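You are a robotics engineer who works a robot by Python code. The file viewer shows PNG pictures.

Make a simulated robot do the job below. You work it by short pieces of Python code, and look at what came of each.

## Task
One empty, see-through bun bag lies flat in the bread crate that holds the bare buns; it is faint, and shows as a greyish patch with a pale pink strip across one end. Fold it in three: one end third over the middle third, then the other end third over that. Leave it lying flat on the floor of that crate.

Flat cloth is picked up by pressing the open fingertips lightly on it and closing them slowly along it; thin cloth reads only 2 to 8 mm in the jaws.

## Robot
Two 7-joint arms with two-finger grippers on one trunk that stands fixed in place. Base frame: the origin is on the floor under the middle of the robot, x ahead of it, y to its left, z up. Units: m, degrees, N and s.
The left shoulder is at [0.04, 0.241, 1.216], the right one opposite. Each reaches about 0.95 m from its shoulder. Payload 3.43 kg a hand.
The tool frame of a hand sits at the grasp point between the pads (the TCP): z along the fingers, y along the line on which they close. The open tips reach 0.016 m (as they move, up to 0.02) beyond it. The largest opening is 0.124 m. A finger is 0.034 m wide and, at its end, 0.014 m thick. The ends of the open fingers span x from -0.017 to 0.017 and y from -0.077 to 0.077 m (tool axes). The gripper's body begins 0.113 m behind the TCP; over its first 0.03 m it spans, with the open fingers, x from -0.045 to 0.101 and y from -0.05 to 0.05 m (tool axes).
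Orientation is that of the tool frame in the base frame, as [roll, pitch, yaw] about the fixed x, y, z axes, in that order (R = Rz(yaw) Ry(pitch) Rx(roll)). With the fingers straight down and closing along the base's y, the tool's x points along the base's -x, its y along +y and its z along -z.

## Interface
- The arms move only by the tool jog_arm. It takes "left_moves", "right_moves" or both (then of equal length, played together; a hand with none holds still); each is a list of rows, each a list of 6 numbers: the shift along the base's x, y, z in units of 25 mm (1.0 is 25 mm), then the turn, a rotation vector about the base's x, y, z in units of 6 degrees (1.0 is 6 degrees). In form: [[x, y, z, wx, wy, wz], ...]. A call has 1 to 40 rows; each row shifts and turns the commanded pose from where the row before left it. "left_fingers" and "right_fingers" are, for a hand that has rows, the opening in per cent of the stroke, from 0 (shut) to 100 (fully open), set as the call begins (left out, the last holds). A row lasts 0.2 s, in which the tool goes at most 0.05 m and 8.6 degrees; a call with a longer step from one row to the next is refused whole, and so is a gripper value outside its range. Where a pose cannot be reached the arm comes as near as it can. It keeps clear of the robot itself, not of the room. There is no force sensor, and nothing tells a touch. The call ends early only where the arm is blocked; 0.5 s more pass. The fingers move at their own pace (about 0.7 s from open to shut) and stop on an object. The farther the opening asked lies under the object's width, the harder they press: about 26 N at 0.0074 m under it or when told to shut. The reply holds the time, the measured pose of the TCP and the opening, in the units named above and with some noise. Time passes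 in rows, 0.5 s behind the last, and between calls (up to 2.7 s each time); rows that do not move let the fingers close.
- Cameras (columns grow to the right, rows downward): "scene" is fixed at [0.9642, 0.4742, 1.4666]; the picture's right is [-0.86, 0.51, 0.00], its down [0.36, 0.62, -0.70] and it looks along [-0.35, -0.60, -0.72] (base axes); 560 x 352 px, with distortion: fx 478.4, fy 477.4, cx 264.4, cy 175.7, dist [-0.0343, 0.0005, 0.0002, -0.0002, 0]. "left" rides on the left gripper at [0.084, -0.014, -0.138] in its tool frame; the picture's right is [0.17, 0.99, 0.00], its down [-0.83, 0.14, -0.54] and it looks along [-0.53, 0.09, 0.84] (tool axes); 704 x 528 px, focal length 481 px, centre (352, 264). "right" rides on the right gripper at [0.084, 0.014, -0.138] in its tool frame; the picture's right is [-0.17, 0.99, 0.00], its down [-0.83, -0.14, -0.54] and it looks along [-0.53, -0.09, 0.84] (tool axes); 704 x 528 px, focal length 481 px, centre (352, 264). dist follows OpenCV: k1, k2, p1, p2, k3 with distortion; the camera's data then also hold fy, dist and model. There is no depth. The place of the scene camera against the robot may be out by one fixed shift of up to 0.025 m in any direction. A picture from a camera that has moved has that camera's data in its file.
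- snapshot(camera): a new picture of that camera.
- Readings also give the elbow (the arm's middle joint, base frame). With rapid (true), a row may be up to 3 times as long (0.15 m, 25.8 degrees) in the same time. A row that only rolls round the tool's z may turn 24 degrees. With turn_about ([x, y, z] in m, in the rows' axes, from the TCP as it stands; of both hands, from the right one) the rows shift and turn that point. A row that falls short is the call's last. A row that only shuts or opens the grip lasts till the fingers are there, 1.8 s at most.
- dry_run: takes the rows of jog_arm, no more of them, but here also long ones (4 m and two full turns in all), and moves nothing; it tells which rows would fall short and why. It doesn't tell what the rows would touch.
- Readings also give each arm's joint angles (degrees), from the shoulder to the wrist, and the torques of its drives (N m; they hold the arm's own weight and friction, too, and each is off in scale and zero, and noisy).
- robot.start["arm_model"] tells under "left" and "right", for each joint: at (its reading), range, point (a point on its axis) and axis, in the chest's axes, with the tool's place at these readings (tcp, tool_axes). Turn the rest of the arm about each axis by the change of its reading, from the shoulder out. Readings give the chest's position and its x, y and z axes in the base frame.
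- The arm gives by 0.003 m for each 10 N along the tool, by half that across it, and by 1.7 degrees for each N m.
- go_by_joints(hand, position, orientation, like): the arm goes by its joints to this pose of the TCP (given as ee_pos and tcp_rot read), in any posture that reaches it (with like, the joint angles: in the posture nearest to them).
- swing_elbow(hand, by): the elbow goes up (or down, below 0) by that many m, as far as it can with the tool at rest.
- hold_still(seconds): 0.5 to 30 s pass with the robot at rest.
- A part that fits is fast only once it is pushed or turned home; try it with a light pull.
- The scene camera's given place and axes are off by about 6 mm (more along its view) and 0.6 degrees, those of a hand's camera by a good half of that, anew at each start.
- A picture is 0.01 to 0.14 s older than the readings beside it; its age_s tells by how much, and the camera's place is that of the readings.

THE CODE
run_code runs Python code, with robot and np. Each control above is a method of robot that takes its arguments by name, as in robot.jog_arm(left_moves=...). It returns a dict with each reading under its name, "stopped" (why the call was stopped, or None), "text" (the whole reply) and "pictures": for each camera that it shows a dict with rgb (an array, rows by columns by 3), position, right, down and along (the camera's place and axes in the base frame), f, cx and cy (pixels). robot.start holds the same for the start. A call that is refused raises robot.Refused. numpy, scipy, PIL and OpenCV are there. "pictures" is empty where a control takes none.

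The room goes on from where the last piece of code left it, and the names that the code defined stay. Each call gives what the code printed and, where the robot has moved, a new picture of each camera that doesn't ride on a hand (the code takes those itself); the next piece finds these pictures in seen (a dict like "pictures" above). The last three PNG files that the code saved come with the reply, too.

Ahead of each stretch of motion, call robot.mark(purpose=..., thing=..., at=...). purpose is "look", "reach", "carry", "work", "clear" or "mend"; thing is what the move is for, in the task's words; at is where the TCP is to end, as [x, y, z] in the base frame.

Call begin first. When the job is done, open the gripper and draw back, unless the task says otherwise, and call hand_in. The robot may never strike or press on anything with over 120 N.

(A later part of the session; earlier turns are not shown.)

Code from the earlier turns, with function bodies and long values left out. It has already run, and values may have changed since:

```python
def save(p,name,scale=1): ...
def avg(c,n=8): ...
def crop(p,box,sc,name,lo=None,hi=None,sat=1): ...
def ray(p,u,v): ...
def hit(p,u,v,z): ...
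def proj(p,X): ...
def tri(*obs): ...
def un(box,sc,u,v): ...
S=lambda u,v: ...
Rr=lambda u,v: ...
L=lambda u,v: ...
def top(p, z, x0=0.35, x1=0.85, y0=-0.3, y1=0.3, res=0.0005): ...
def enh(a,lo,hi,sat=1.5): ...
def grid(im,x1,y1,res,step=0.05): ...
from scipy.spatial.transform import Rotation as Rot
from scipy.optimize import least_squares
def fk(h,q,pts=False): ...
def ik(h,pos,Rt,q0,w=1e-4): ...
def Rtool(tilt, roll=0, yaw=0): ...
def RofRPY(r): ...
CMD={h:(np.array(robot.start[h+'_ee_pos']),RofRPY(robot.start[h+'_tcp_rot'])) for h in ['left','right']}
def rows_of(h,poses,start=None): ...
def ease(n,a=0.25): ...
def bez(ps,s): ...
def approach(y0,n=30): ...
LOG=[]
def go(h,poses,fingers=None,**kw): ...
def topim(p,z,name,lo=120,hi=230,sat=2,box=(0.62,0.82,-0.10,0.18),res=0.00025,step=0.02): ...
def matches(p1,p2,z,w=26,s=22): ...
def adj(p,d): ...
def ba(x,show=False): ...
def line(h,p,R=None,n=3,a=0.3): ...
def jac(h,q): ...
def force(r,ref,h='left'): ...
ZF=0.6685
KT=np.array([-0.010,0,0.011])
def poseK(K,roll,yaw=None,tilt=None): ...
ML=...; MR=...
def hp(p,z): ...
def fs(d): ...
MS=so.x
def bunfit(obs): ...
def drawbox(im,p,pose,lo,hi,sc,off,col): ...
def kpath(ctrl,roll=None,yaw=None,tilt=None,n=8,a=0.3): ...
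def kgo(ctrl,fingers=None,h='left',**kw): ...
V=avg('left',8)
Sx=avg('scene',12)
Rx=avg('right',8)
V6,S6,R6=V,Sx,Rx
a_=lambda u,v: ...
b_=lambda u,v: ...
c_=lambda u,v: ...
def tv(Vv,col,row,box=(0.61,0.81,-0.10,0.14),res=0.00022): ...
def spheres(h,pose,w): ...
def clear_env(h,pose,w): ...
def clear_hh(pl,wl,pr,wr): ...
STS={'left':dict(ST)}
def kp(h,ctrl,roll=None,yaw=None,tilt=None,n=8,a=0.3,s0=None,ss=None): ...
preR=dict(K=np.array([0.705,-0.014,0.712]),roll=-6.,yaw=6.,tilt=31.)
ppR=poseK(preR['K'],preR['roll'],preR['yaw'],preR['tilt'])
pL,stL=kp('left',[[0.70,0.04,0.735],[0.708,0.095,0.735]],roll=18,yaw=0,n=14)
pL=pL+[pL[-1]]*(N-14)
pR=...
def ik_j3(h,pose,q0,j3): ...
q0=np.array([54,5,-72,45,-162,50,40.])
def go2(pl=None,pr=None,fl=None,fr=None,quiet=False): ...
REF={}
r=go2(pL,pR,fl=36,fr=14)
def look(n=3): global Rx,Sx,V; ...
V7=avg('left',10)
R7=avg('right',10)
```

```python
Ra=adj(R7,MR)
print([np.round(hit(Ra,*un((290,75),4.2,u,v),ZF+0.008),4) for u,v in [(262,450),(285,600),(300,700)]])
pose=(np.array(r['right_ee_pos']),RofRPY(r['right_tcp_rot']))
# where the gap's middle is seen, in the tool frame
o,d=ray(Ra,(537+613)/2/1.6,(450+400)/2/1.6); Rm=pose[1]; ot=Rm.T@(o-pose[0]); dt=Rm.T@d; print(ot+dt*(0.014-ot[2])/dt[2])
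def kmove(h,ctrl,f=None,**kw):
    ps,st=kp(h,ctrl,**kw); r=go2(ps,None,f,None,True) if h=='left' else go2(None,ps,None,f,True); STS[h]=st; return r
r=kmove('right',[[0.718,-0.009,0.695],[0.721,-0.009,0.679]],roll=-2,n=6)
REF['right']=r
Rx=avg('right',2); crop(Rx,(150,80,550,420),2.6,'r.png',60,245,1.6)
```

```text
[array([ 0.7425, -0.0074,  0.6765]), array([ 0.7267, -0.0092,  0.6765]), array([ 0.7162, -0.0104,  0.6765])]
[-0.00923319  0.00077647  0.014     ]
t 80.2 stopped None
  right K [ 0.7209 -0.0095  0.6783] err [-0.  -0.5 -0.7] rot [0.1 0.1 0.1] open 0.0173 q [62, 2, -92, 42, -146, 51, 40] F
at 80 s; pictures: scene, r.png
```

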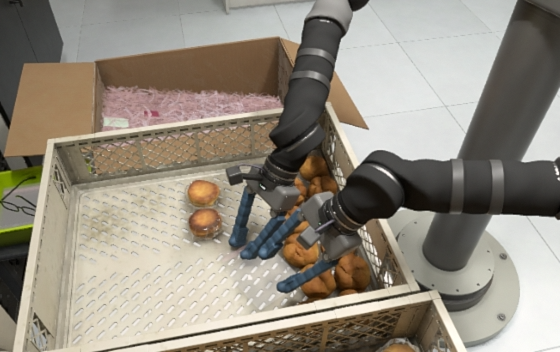

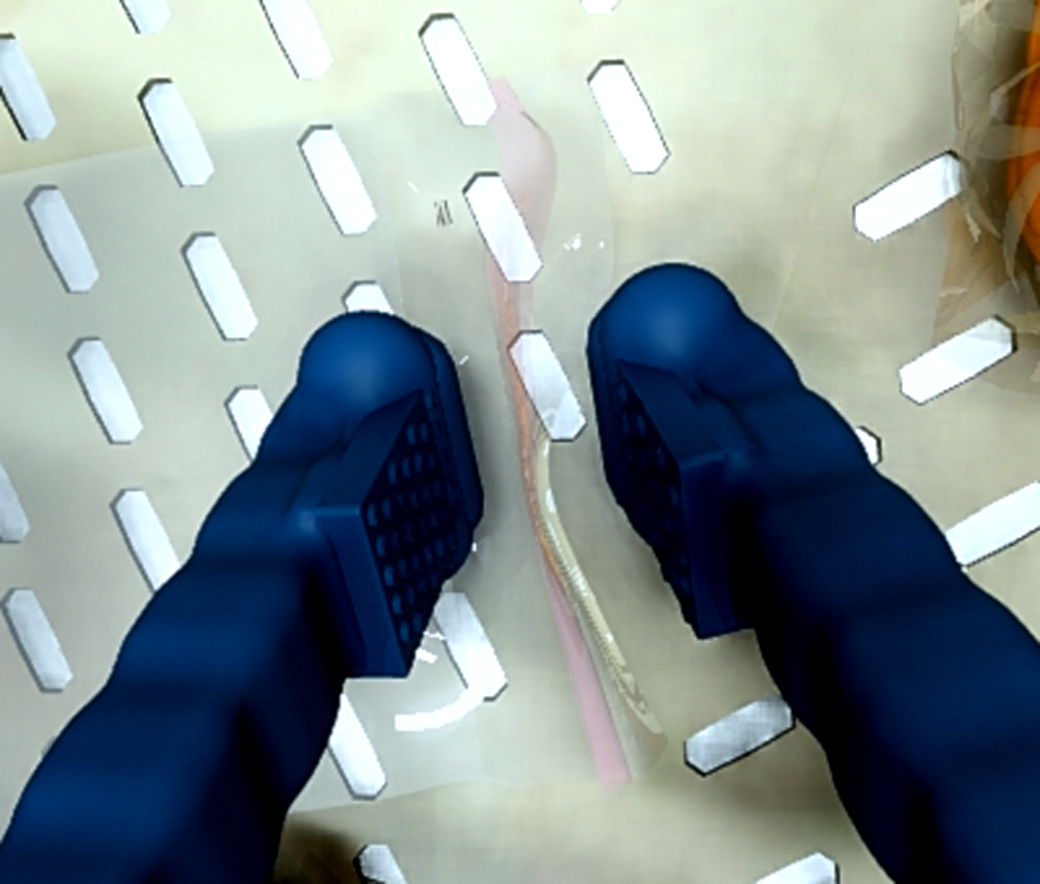

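```python
robot.mark(purpose='work',thing='pinch the pink end of the bun bag',at=[0.724,-0.009,0.689])
r=kmove('right',[[0.721,-0.009,0.6755]],f=7,n=1)
r=kmove('right',[[0.721,-0.009,0.674]],f=0,n=2)
Rx=avg('right',1); crop(Rx,(150,80,550,420),2.6,'r0.png',60,245,1.6)
```

```text
t 80.9 stopped None
  right K [ 0.7205 -0.0096  0.6748] err [-0.4 -0.6 -0.7] rot [0.1 0.1 0.1] open 0.0083 q [61, 1, -92, 41, -146, 51, 40] F [-0.2 -0.3  0.1]
t 86.3 stopped None
  right K [ 0.7205 -0.0097  0.6743] err [-0.4 -0.7  0.3] rot [0.1 0.1 0.1] open 0.0013 q [61, 1, -92, 41, -146, 50, 40] F [-1.1 -1.1  3.7]
at 86 s; pictures: scene, r0.png
```

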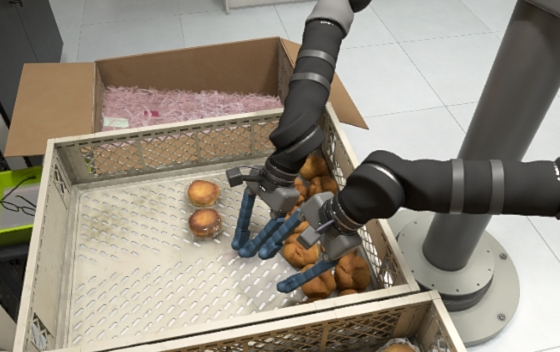

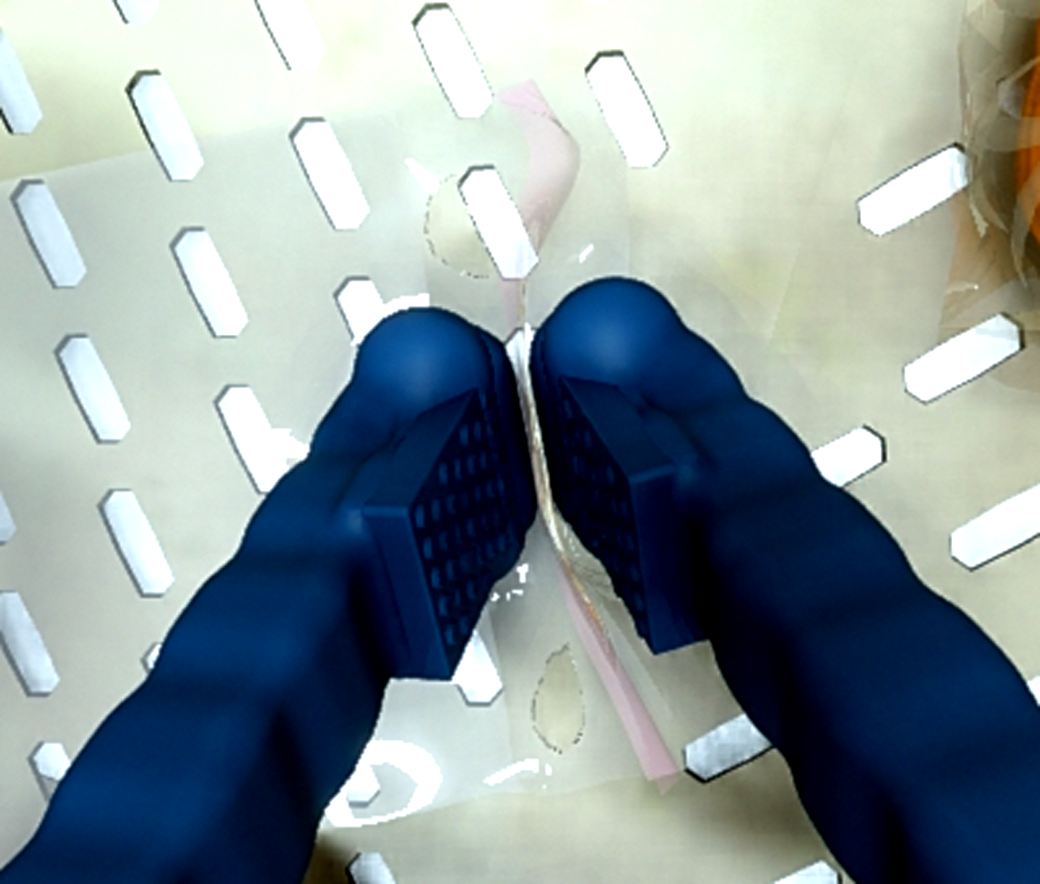

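```python
robot.mark(purpose='work',thing='square the bun bag and hold it at its fold line',at=[0.726,-0.03,0.693])
pr_,sr=kp('right',[[0.721,-0.012,0.679],[0.723,-0.029,0.678]],roll=-9,yaw=0,n=8)
pl_,sl=kp('left',[[0.718,0.082,0.72],[0.722,0.078,0.692]],roll=0,yaw=0,n=8)
print([clear_hh(a,0.05,b,0.0) for a,b in zip(pl_,pr_)],clear_env('left',pl_[-1],0.05),clear_env('right',pr_[-1],0))
r=go2(pl_,pr_,fl=41); STS['left']=sl;STS['right']=sr
V=avg('left',2);Rx=avg('right',2)
BX=(0.64,0.80,-0.07,0.14)
def tops():
    topim(adj(V,ML),ZF,'t1.png',130,240,2,box=BX,res=0.0002); topim(adj(Rx,MR),ZF,'t2.png',130,245,2,box=BX,res=0.0002)
tops()
```

```text
[31, 30, 29, 27, 26, 26, 24, 23] (31, 63, np.float64(17.2)) (22, 90, np.float64(1.9))
t 88.4 stopped None
  left K [0.7227 0.0786 0.6923] err [0.7 0.6 0.3] rot [0.2 0.1 0. ] open 0.0506 q [57, 10, -79, 53, 52, -63, -108] F 
  right K [ 0.7243 -0.0286  0.6774] err [ 1.4  0.5 -0.6] rot [-0.4  0.2 -0.2] open 0.0013 q [60, 6, -88, 46, -146, 49, 46] F [ 1.4  0.6 -2.6]
at 90 s; pictures: scene, t1.png, t2.png
```

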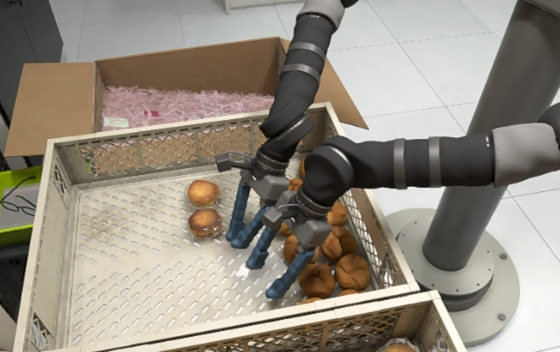

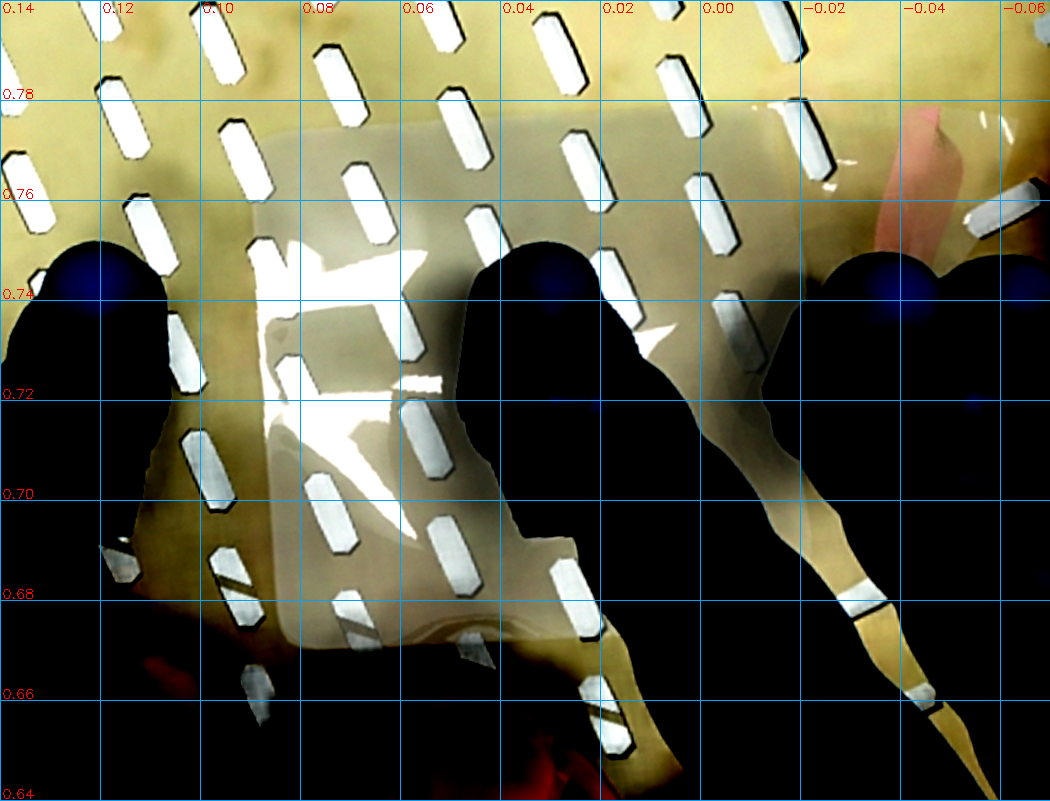

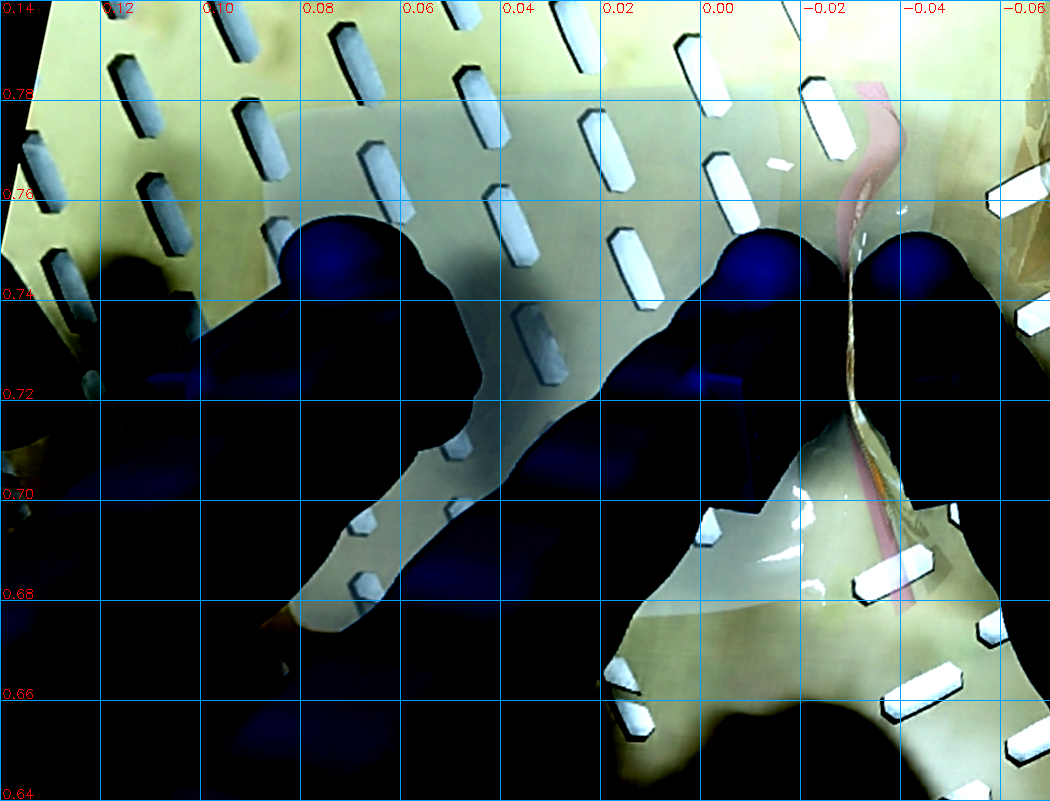

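```python
REF['left']=LOG[-1]
robot.mark(purpose='work',thing='hold the bun bag down at its far fold line',at=[0.726,0.076,0.69])
r=kmove('left',[[0.7215,0.0755,0.6745]],roll=-1.5,yaw=2.5,n=4)
def arcR(a0,a1,r0,r1,n,yh=0.0393,rad=0.067):
    ps=[]
    for s in ease(n,0.3):
        a=np.radians(a0+(a1-a0)*s); ro=r0+(r1-r0)*s
        y=yh-rad*np.cos(a)+0.009*np.sin(np.radians(ro)); z=ZF+0.0005+rad*np.sin(a)+0.009*np.cos(np.radians(ro))
        K=np.array([0.723-0.045*(y+0.029),y,z]); ps.append(poseK(K,ro,0,31))
    return ps,dict(K=K,roll=r1,yaw=0.,tilt=31.)
pu,su=arcR(0,46,-9,-17,10)
print(su,[clear_hh(CMD['left'],0.05,b,0.0) for b in pu]); print(robot.dry_run(right_moves=rows_of('right',pu))['text'])
```

```text
t 91.8 stopped None
  left K [0.7225 0.0753 0.6782] err [ 1.  -0.1  3.7] rot [-0.1 -0.  -0.1] open 0.0506 q [57, 7, -80, 48, 50, -62, -106] F [-0.2  0.6  4.2]
{'K': array([ 0.72213931, -0.00987346,  0.72580251]), 'roll': -17, 'yaw': 0.0, 'tilt': 31.0} [15, 16, 18, 18, 17, 17, 16, 15, 14, 14]
every row is in reach
at 92 s; pictures: scene
```

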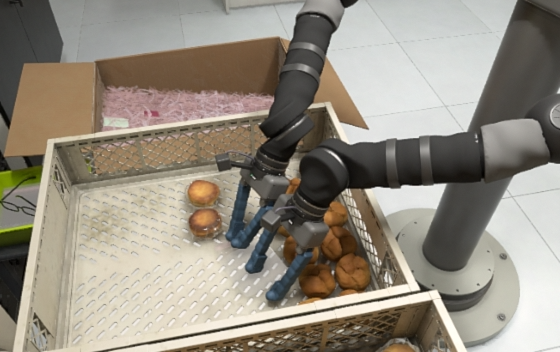

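```python
robot.mark(purpose='work',thing='bend the bun bag along its far fold line',at=np.round(pu[-1][0],4).tolist())
r=go2(None,pu); STS['right']=su
look(2)
```

```text
t 95.1 stopped None
  left K [0.721  0.0755 0.6782] err [-0.5  0.1  3.7] rot [-0.3 -0.  -0.1] open 0.0507 q [57, 7, -80, 48, 50, -62, -106] F [ 1.  -1.   3.9]
  right K [ 0.7221 -0.0097  0.7253] err [ 0.1  0.1 -0.5] rot [ 0.   0.3 -0.1] open 0.0013 q [61, 12, -85, 56, -144, 50, 48] F [ 1.9  2.3 -5.4]
at 96 s; pictures: scene, s.png, l.png, r.png
```

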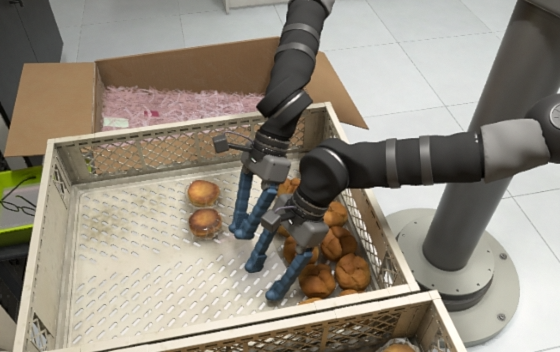

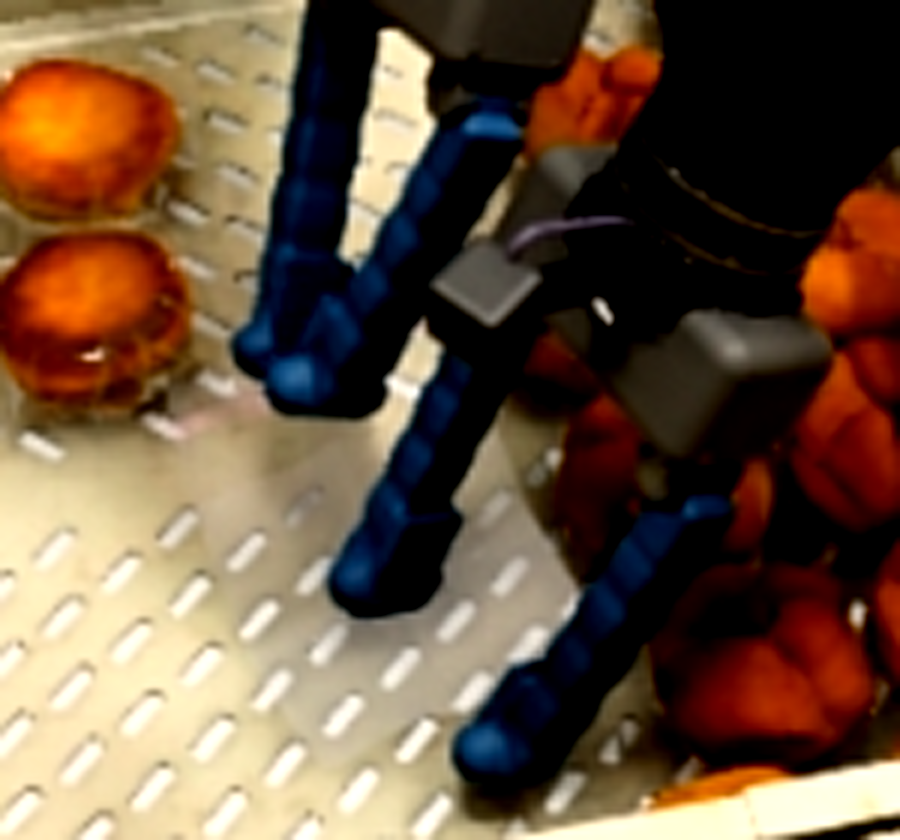

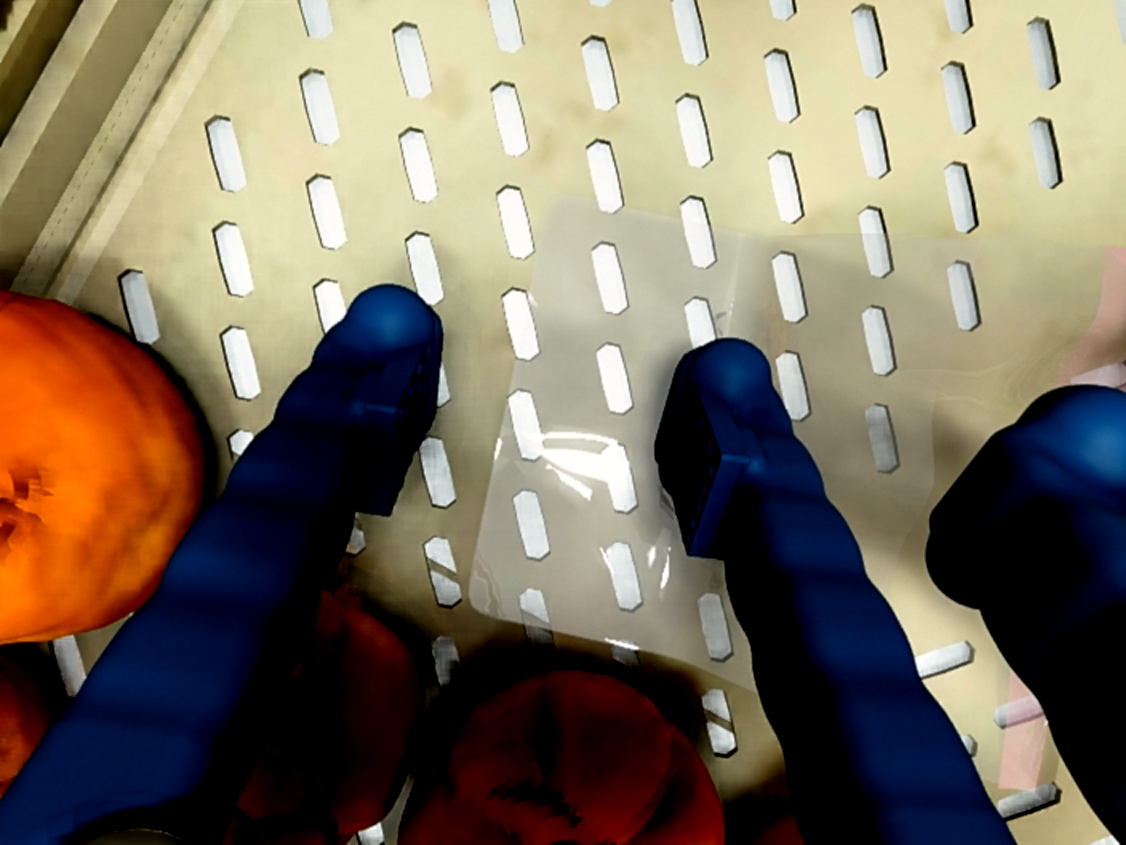

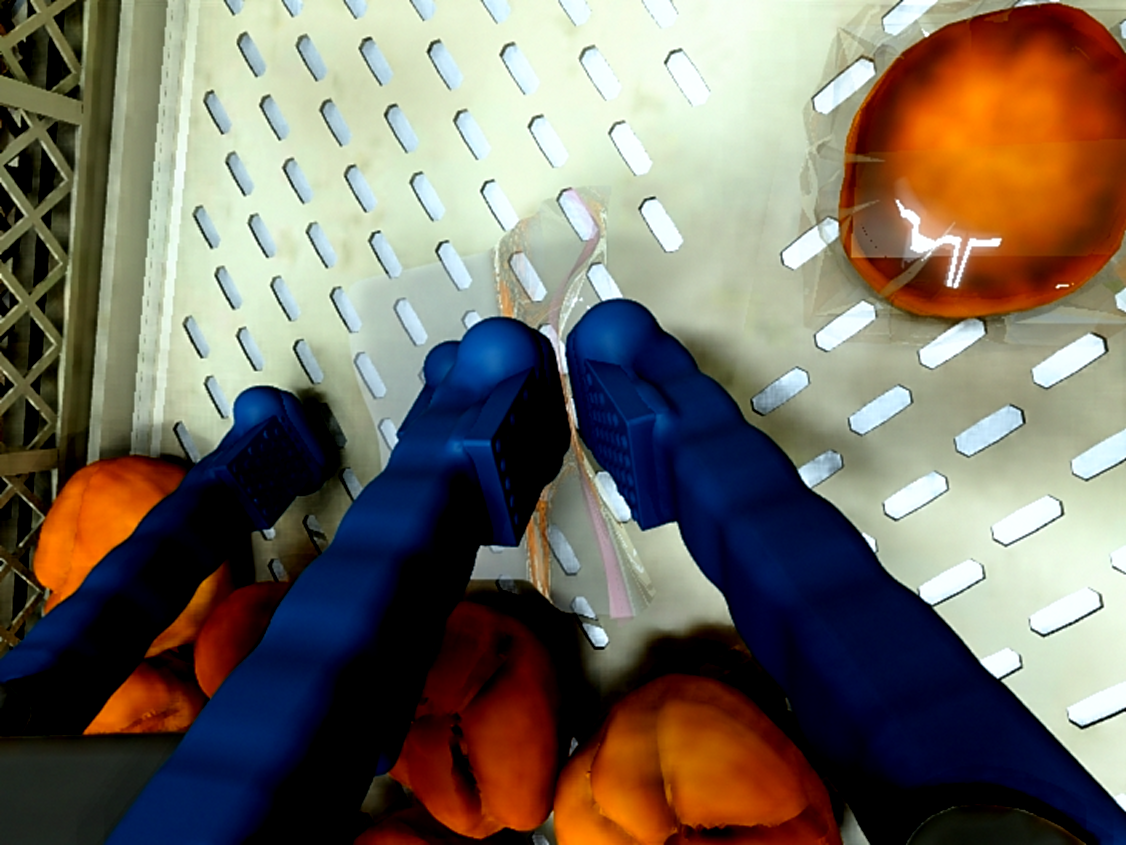

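```python
topim(adj(V,ML),ZF,'t0.png',130,240,2,box=BX,res=0.0002)
pd,sd=arcR(46,1,-17,-9,10)
pl_,sl=kp('left',[[0.7215,0.078,0.690],[0.7215,0.069,0.690],[0.7215,0.067,0.685]],n=10,ss=np.linspace(0.15,1,10))
print([clear_hh(a,0.05,b,0.0) for a,b in zip(pl_,pd)])
```

```text
[13, 14, 14, 15, 15, 14, 12, 9, 7, 6]
at 96 s; pictures: t0.png
```

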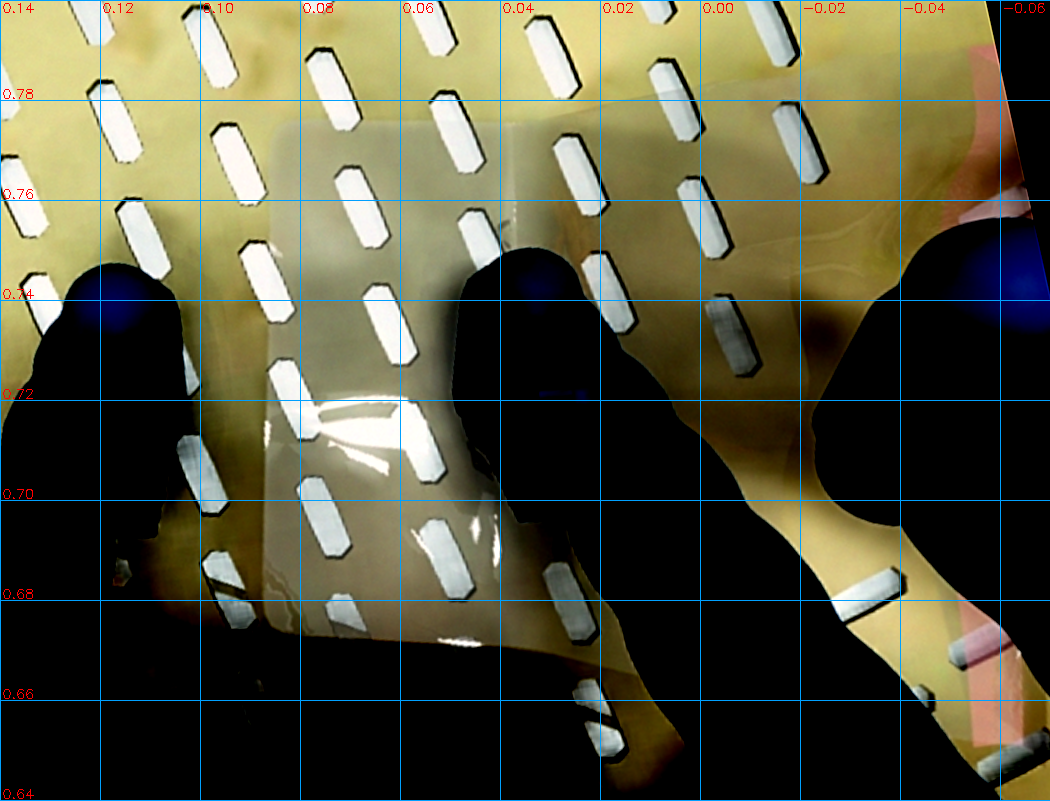

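```python
pd,sd=arcR(46,1.5,-17,-13,10)
pl_,sl=kp('left',[[0.7215,0.078,0.690],[0.7215,0.069,0.690],[0.7215,0.067,0.685]],roll=0,yaw=0,n=10,ss=np.linspace(0.15,1,10))
print([clear_hh(a,0.05,b,0.0) for a,b in zip(pl_,pd)],clear_env('right',pd[-1],0))
robot.mark(purpose='work',thing='raise the far end third of the bun bag',at=np.round(pd[-1][0],4).tolist())
r=go2(pl_,pd); STS['left']=sl;STS['right']=sd
look(2)
```

```text
[14, 16, 18, 20, 23, 23, 24, 22, 21, 21] (20, 94, np.float64(2.8))
t 98.7 stopped None
  left K [0.7232 0.0674 0.6853] err [1.7 0.4 0.3] rot [ 0.1  0.1 -0.1] open 0.0506 q [57, 8, -79, 50, 52, -62, -108] F [-0.2  0.4  1. ]
  right K [ 0.7226 -0.0291  0.6787] err [-0.3  0.6 -0.8] rot [0.1 0.3 0. ] open 0.0013 q [59, 9, -86, 48, -144, 46, 45] F [ 1.1  0.1 -1.6]
at 101 s; pictures: scene, s.png, l.png, r.png
```

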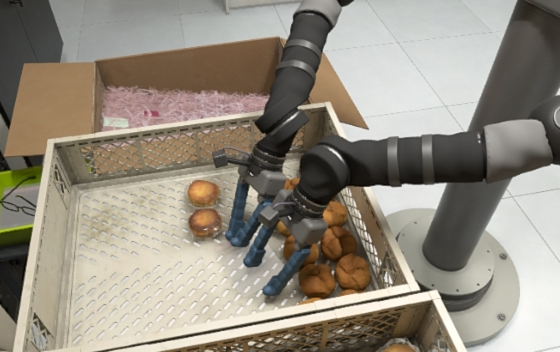

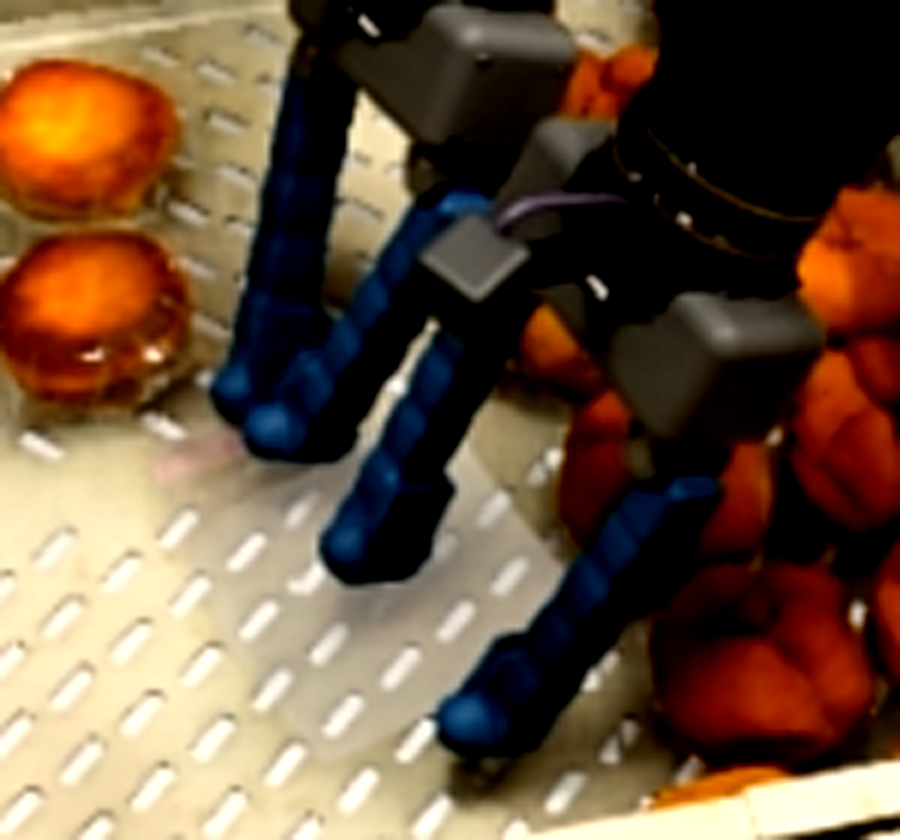

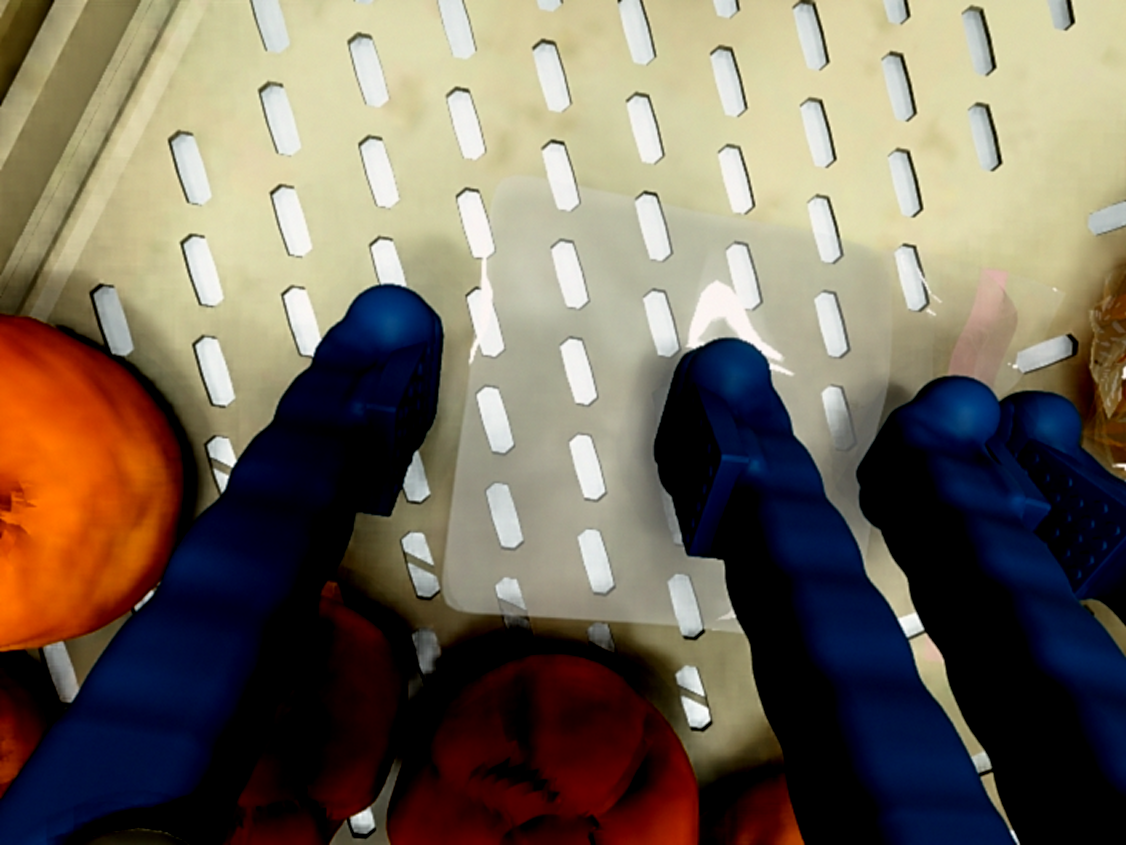

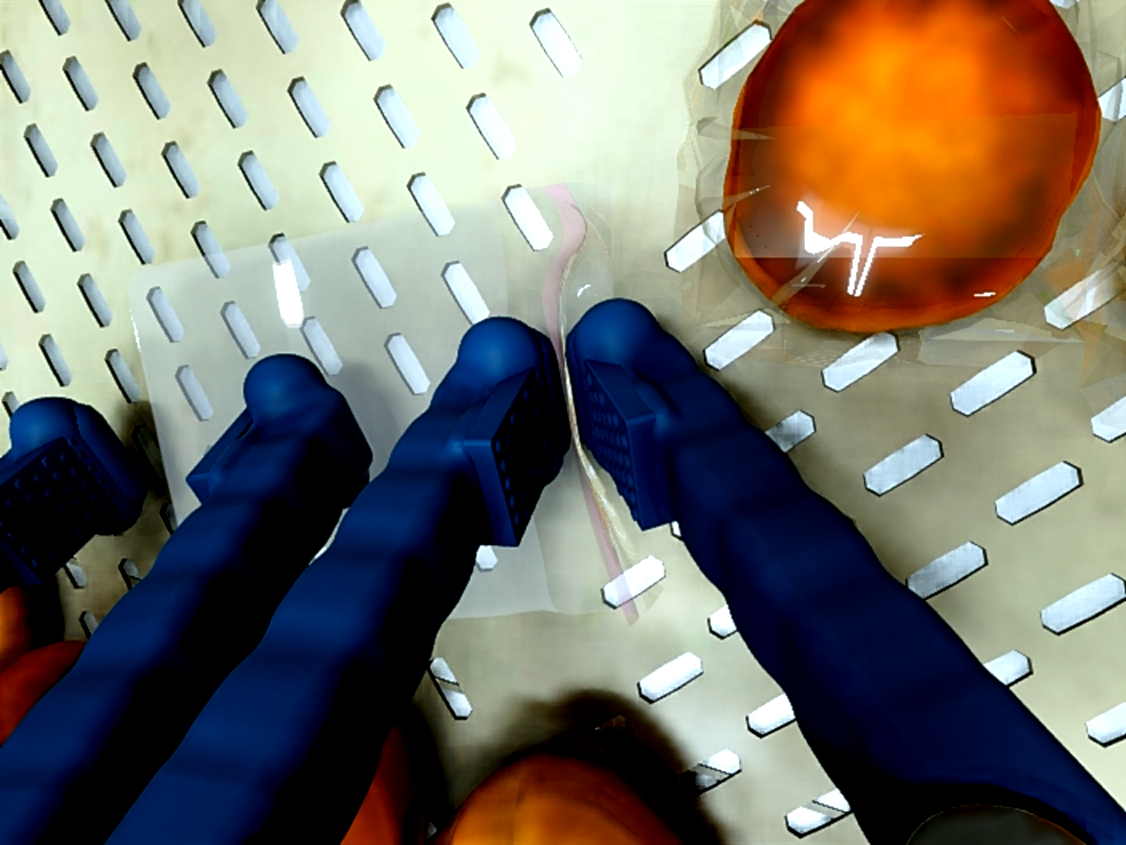

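```python
V8,R8,S8=V,Rx,Sx
tops(); topim(adj(Sx,MS),ZF,'t3.png',130,225,2,box=BX,res=0.0002)
print(adj(V,ML)['position'],adj(Rx,MR)['position'])
```

```text
[0.7291874  0.07998128 0.86063866] [ 0.73026561 -0.0840116   0.84850668]
at 101 s; pictures: t1.png, t2.png, t3.png
```

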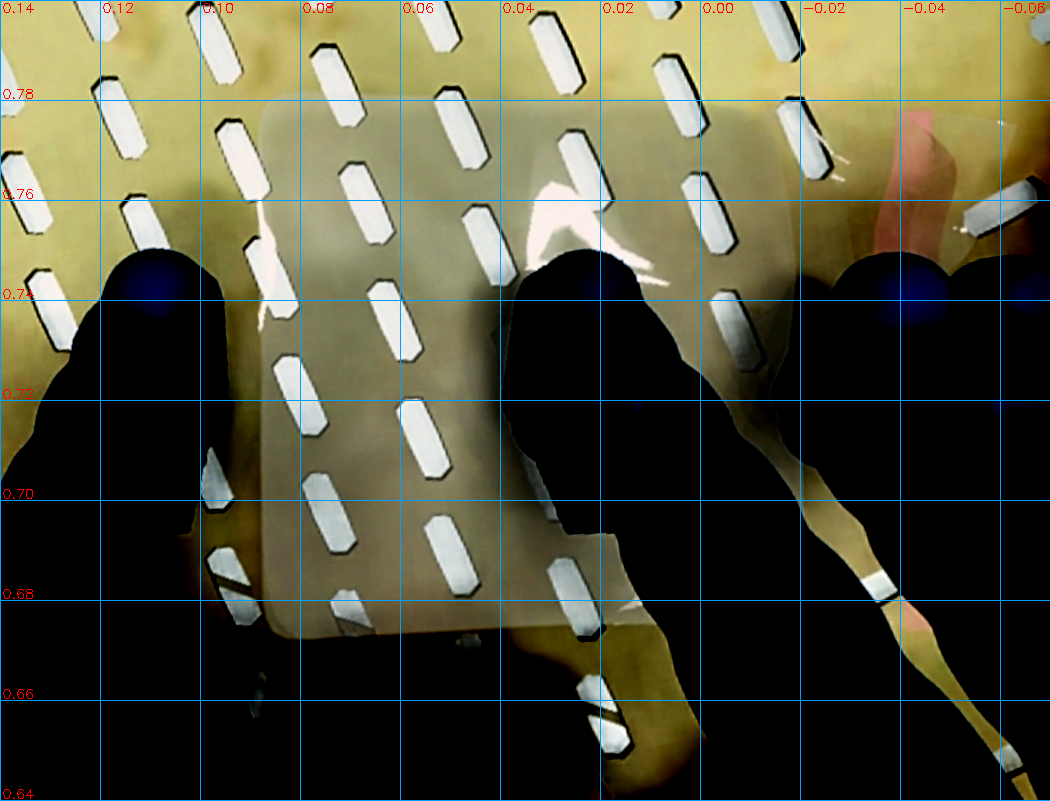

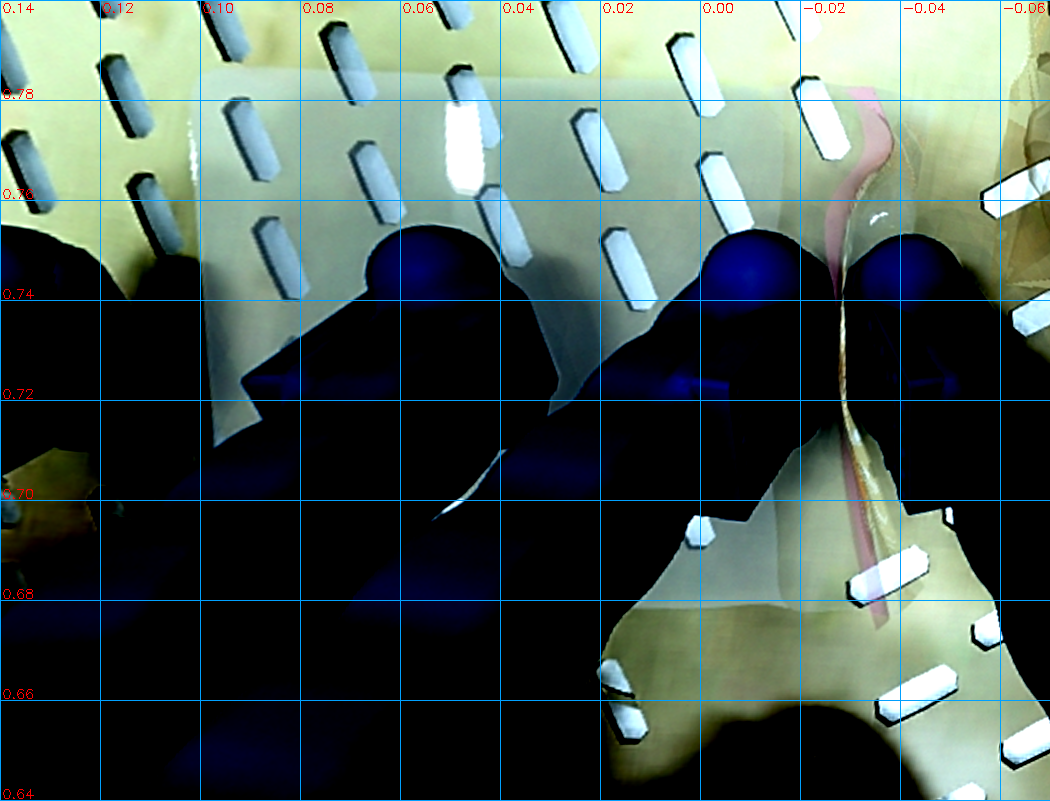

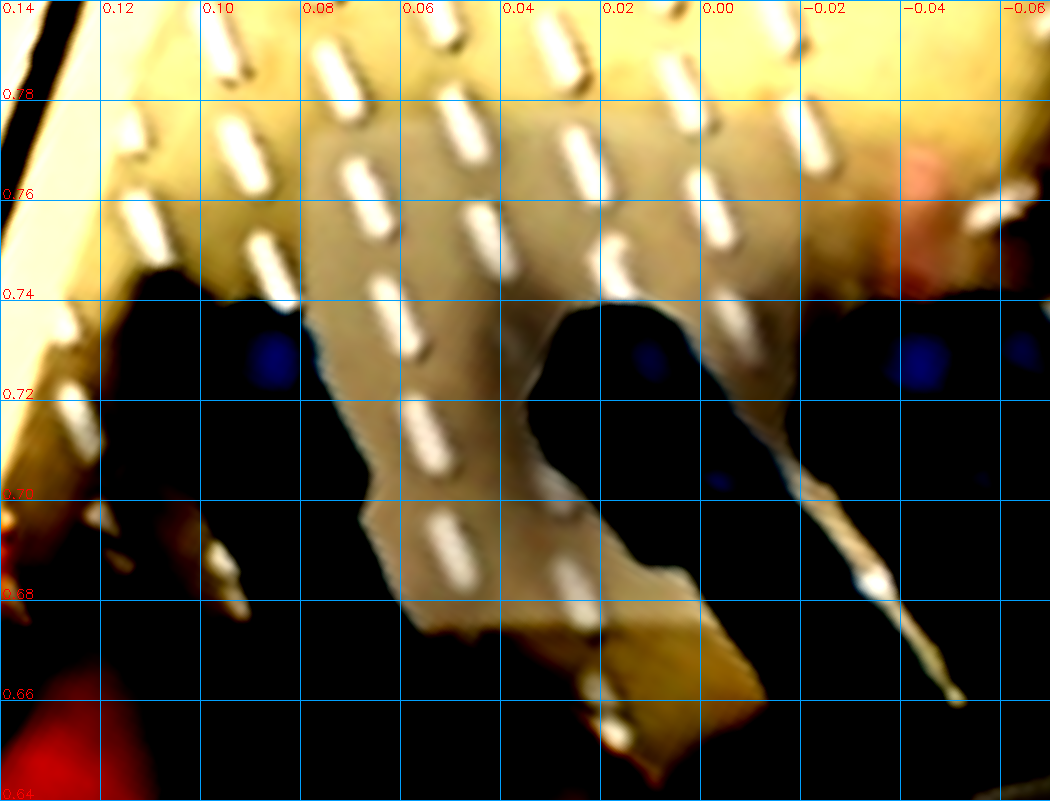

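```python
robot.mark(purpose='work',thing='bend the far end third of the bun bag upright',at=[0.726,0.042,0.69])
r=kmove('left',[[0.7235,0.066,0.6825]],roll=8,n=3)
r=kmove('left',[[0.7235,0.0597,0.6815]],f=31,n=2)
look(1)
```

```text
t 102.9 stopped None
  left K [0.7246 0.0666 0.6815] err [ 1.1  0.6 -0.9] rot [ 0.3 -0.1 -0. ] open 0.0506 q [56, 11, -77, 51, 54, -54, -112] F [-2.4  0.9  2.7]
t 104.0 stopped None
  left K [0.7247 0.0612 0.6815] err [ 1.3  1.6 -0. ] rot [-0.2  0.2 -0.2] open 0.0385 q [56, 10, -77, 50, 54, -54, -113] F [-2.9  1.5  2.4]
at 106 s; pictures: scene, s.png, l.png, r.png
```

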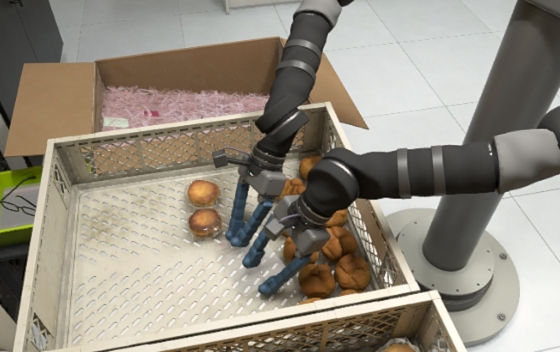

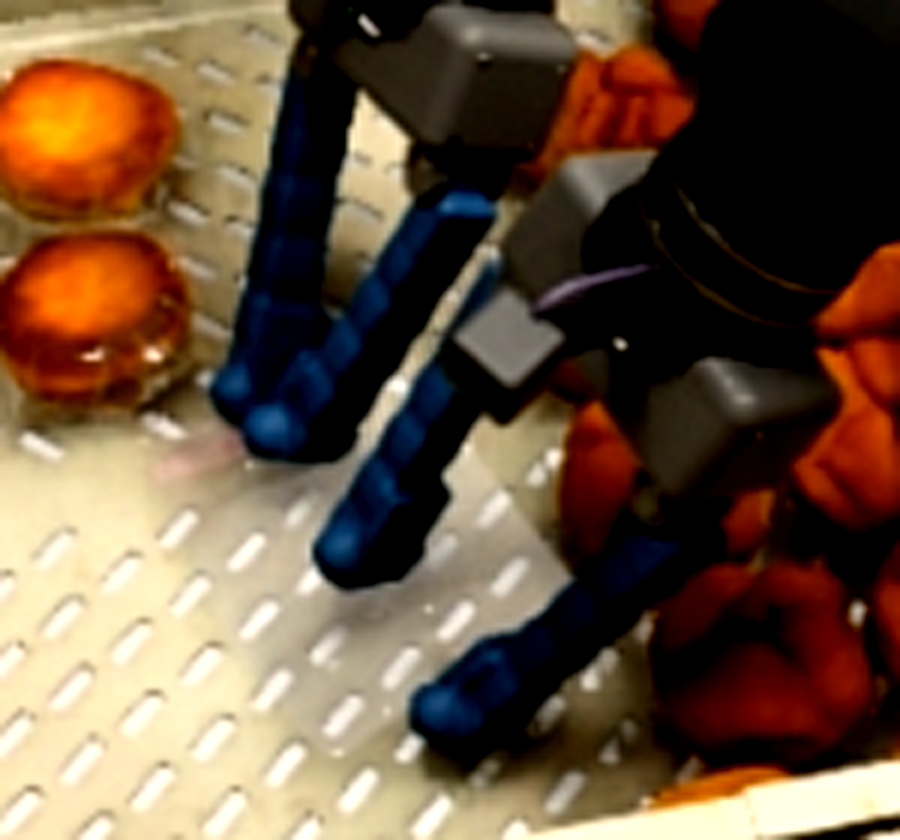

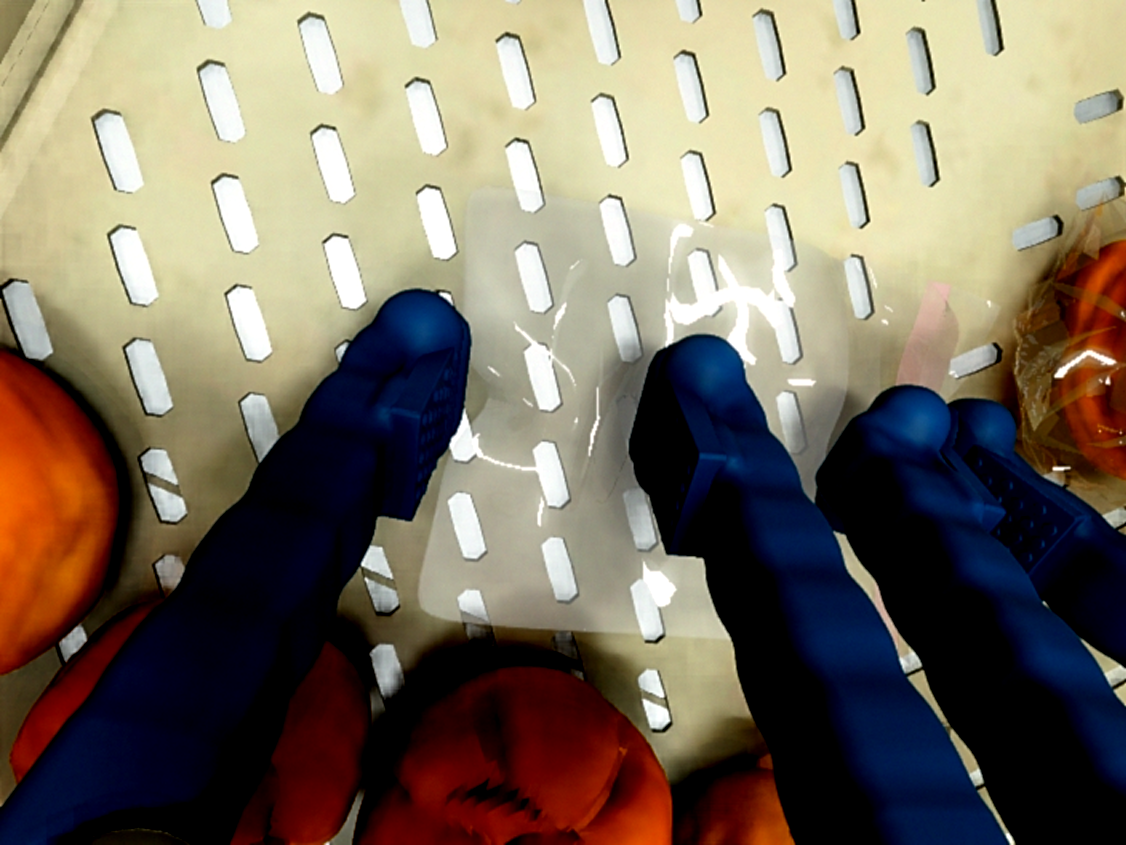

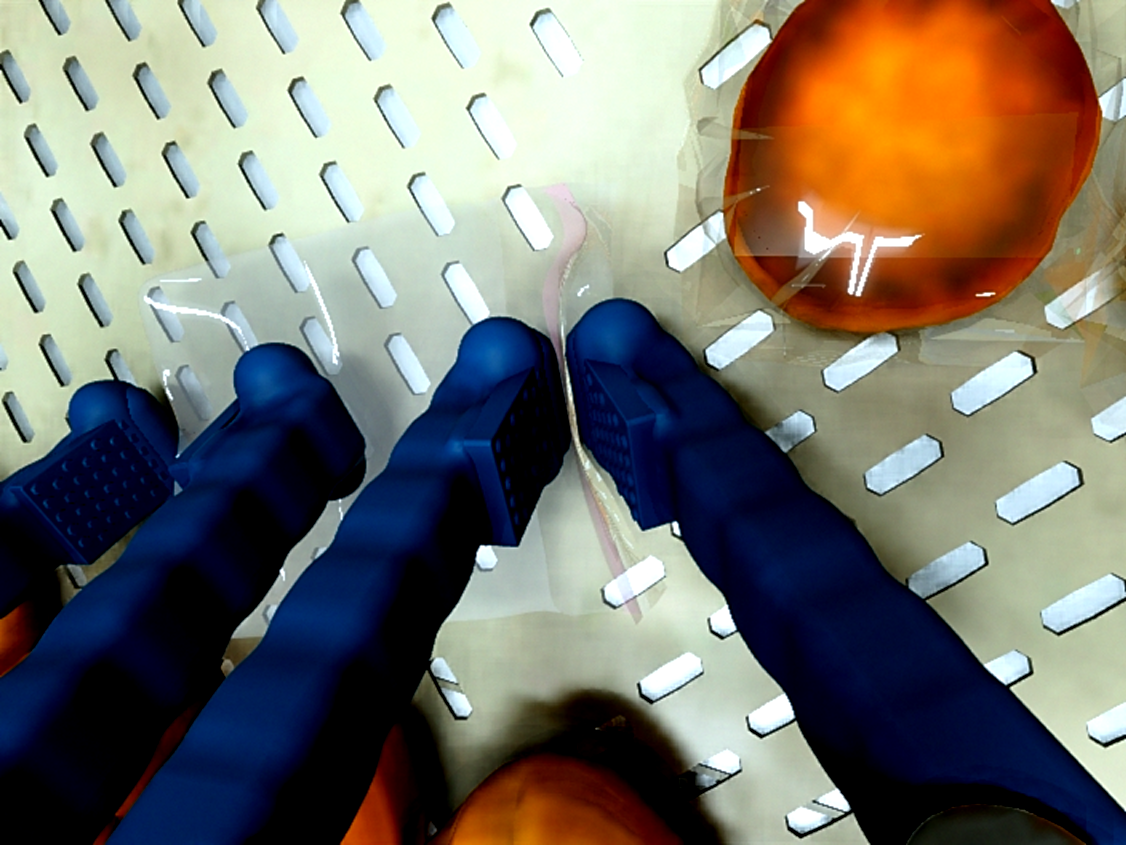

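```python
V=avg('left',3);Rx=avg('right',3);Sx=avg('scene',5)
crop(Rx,(30,140,250,420),4,'b.png',20,250,1.5)
crop(V,(230,100,480,420),3.4,'a.png',130,240,2)
topim(adj(Sx,MS),ZF,'t3.png',130,225,2,box=BX,res=0.0002)
```

```text
at 113 s; pictures: b.png, a.png, t3.png
```

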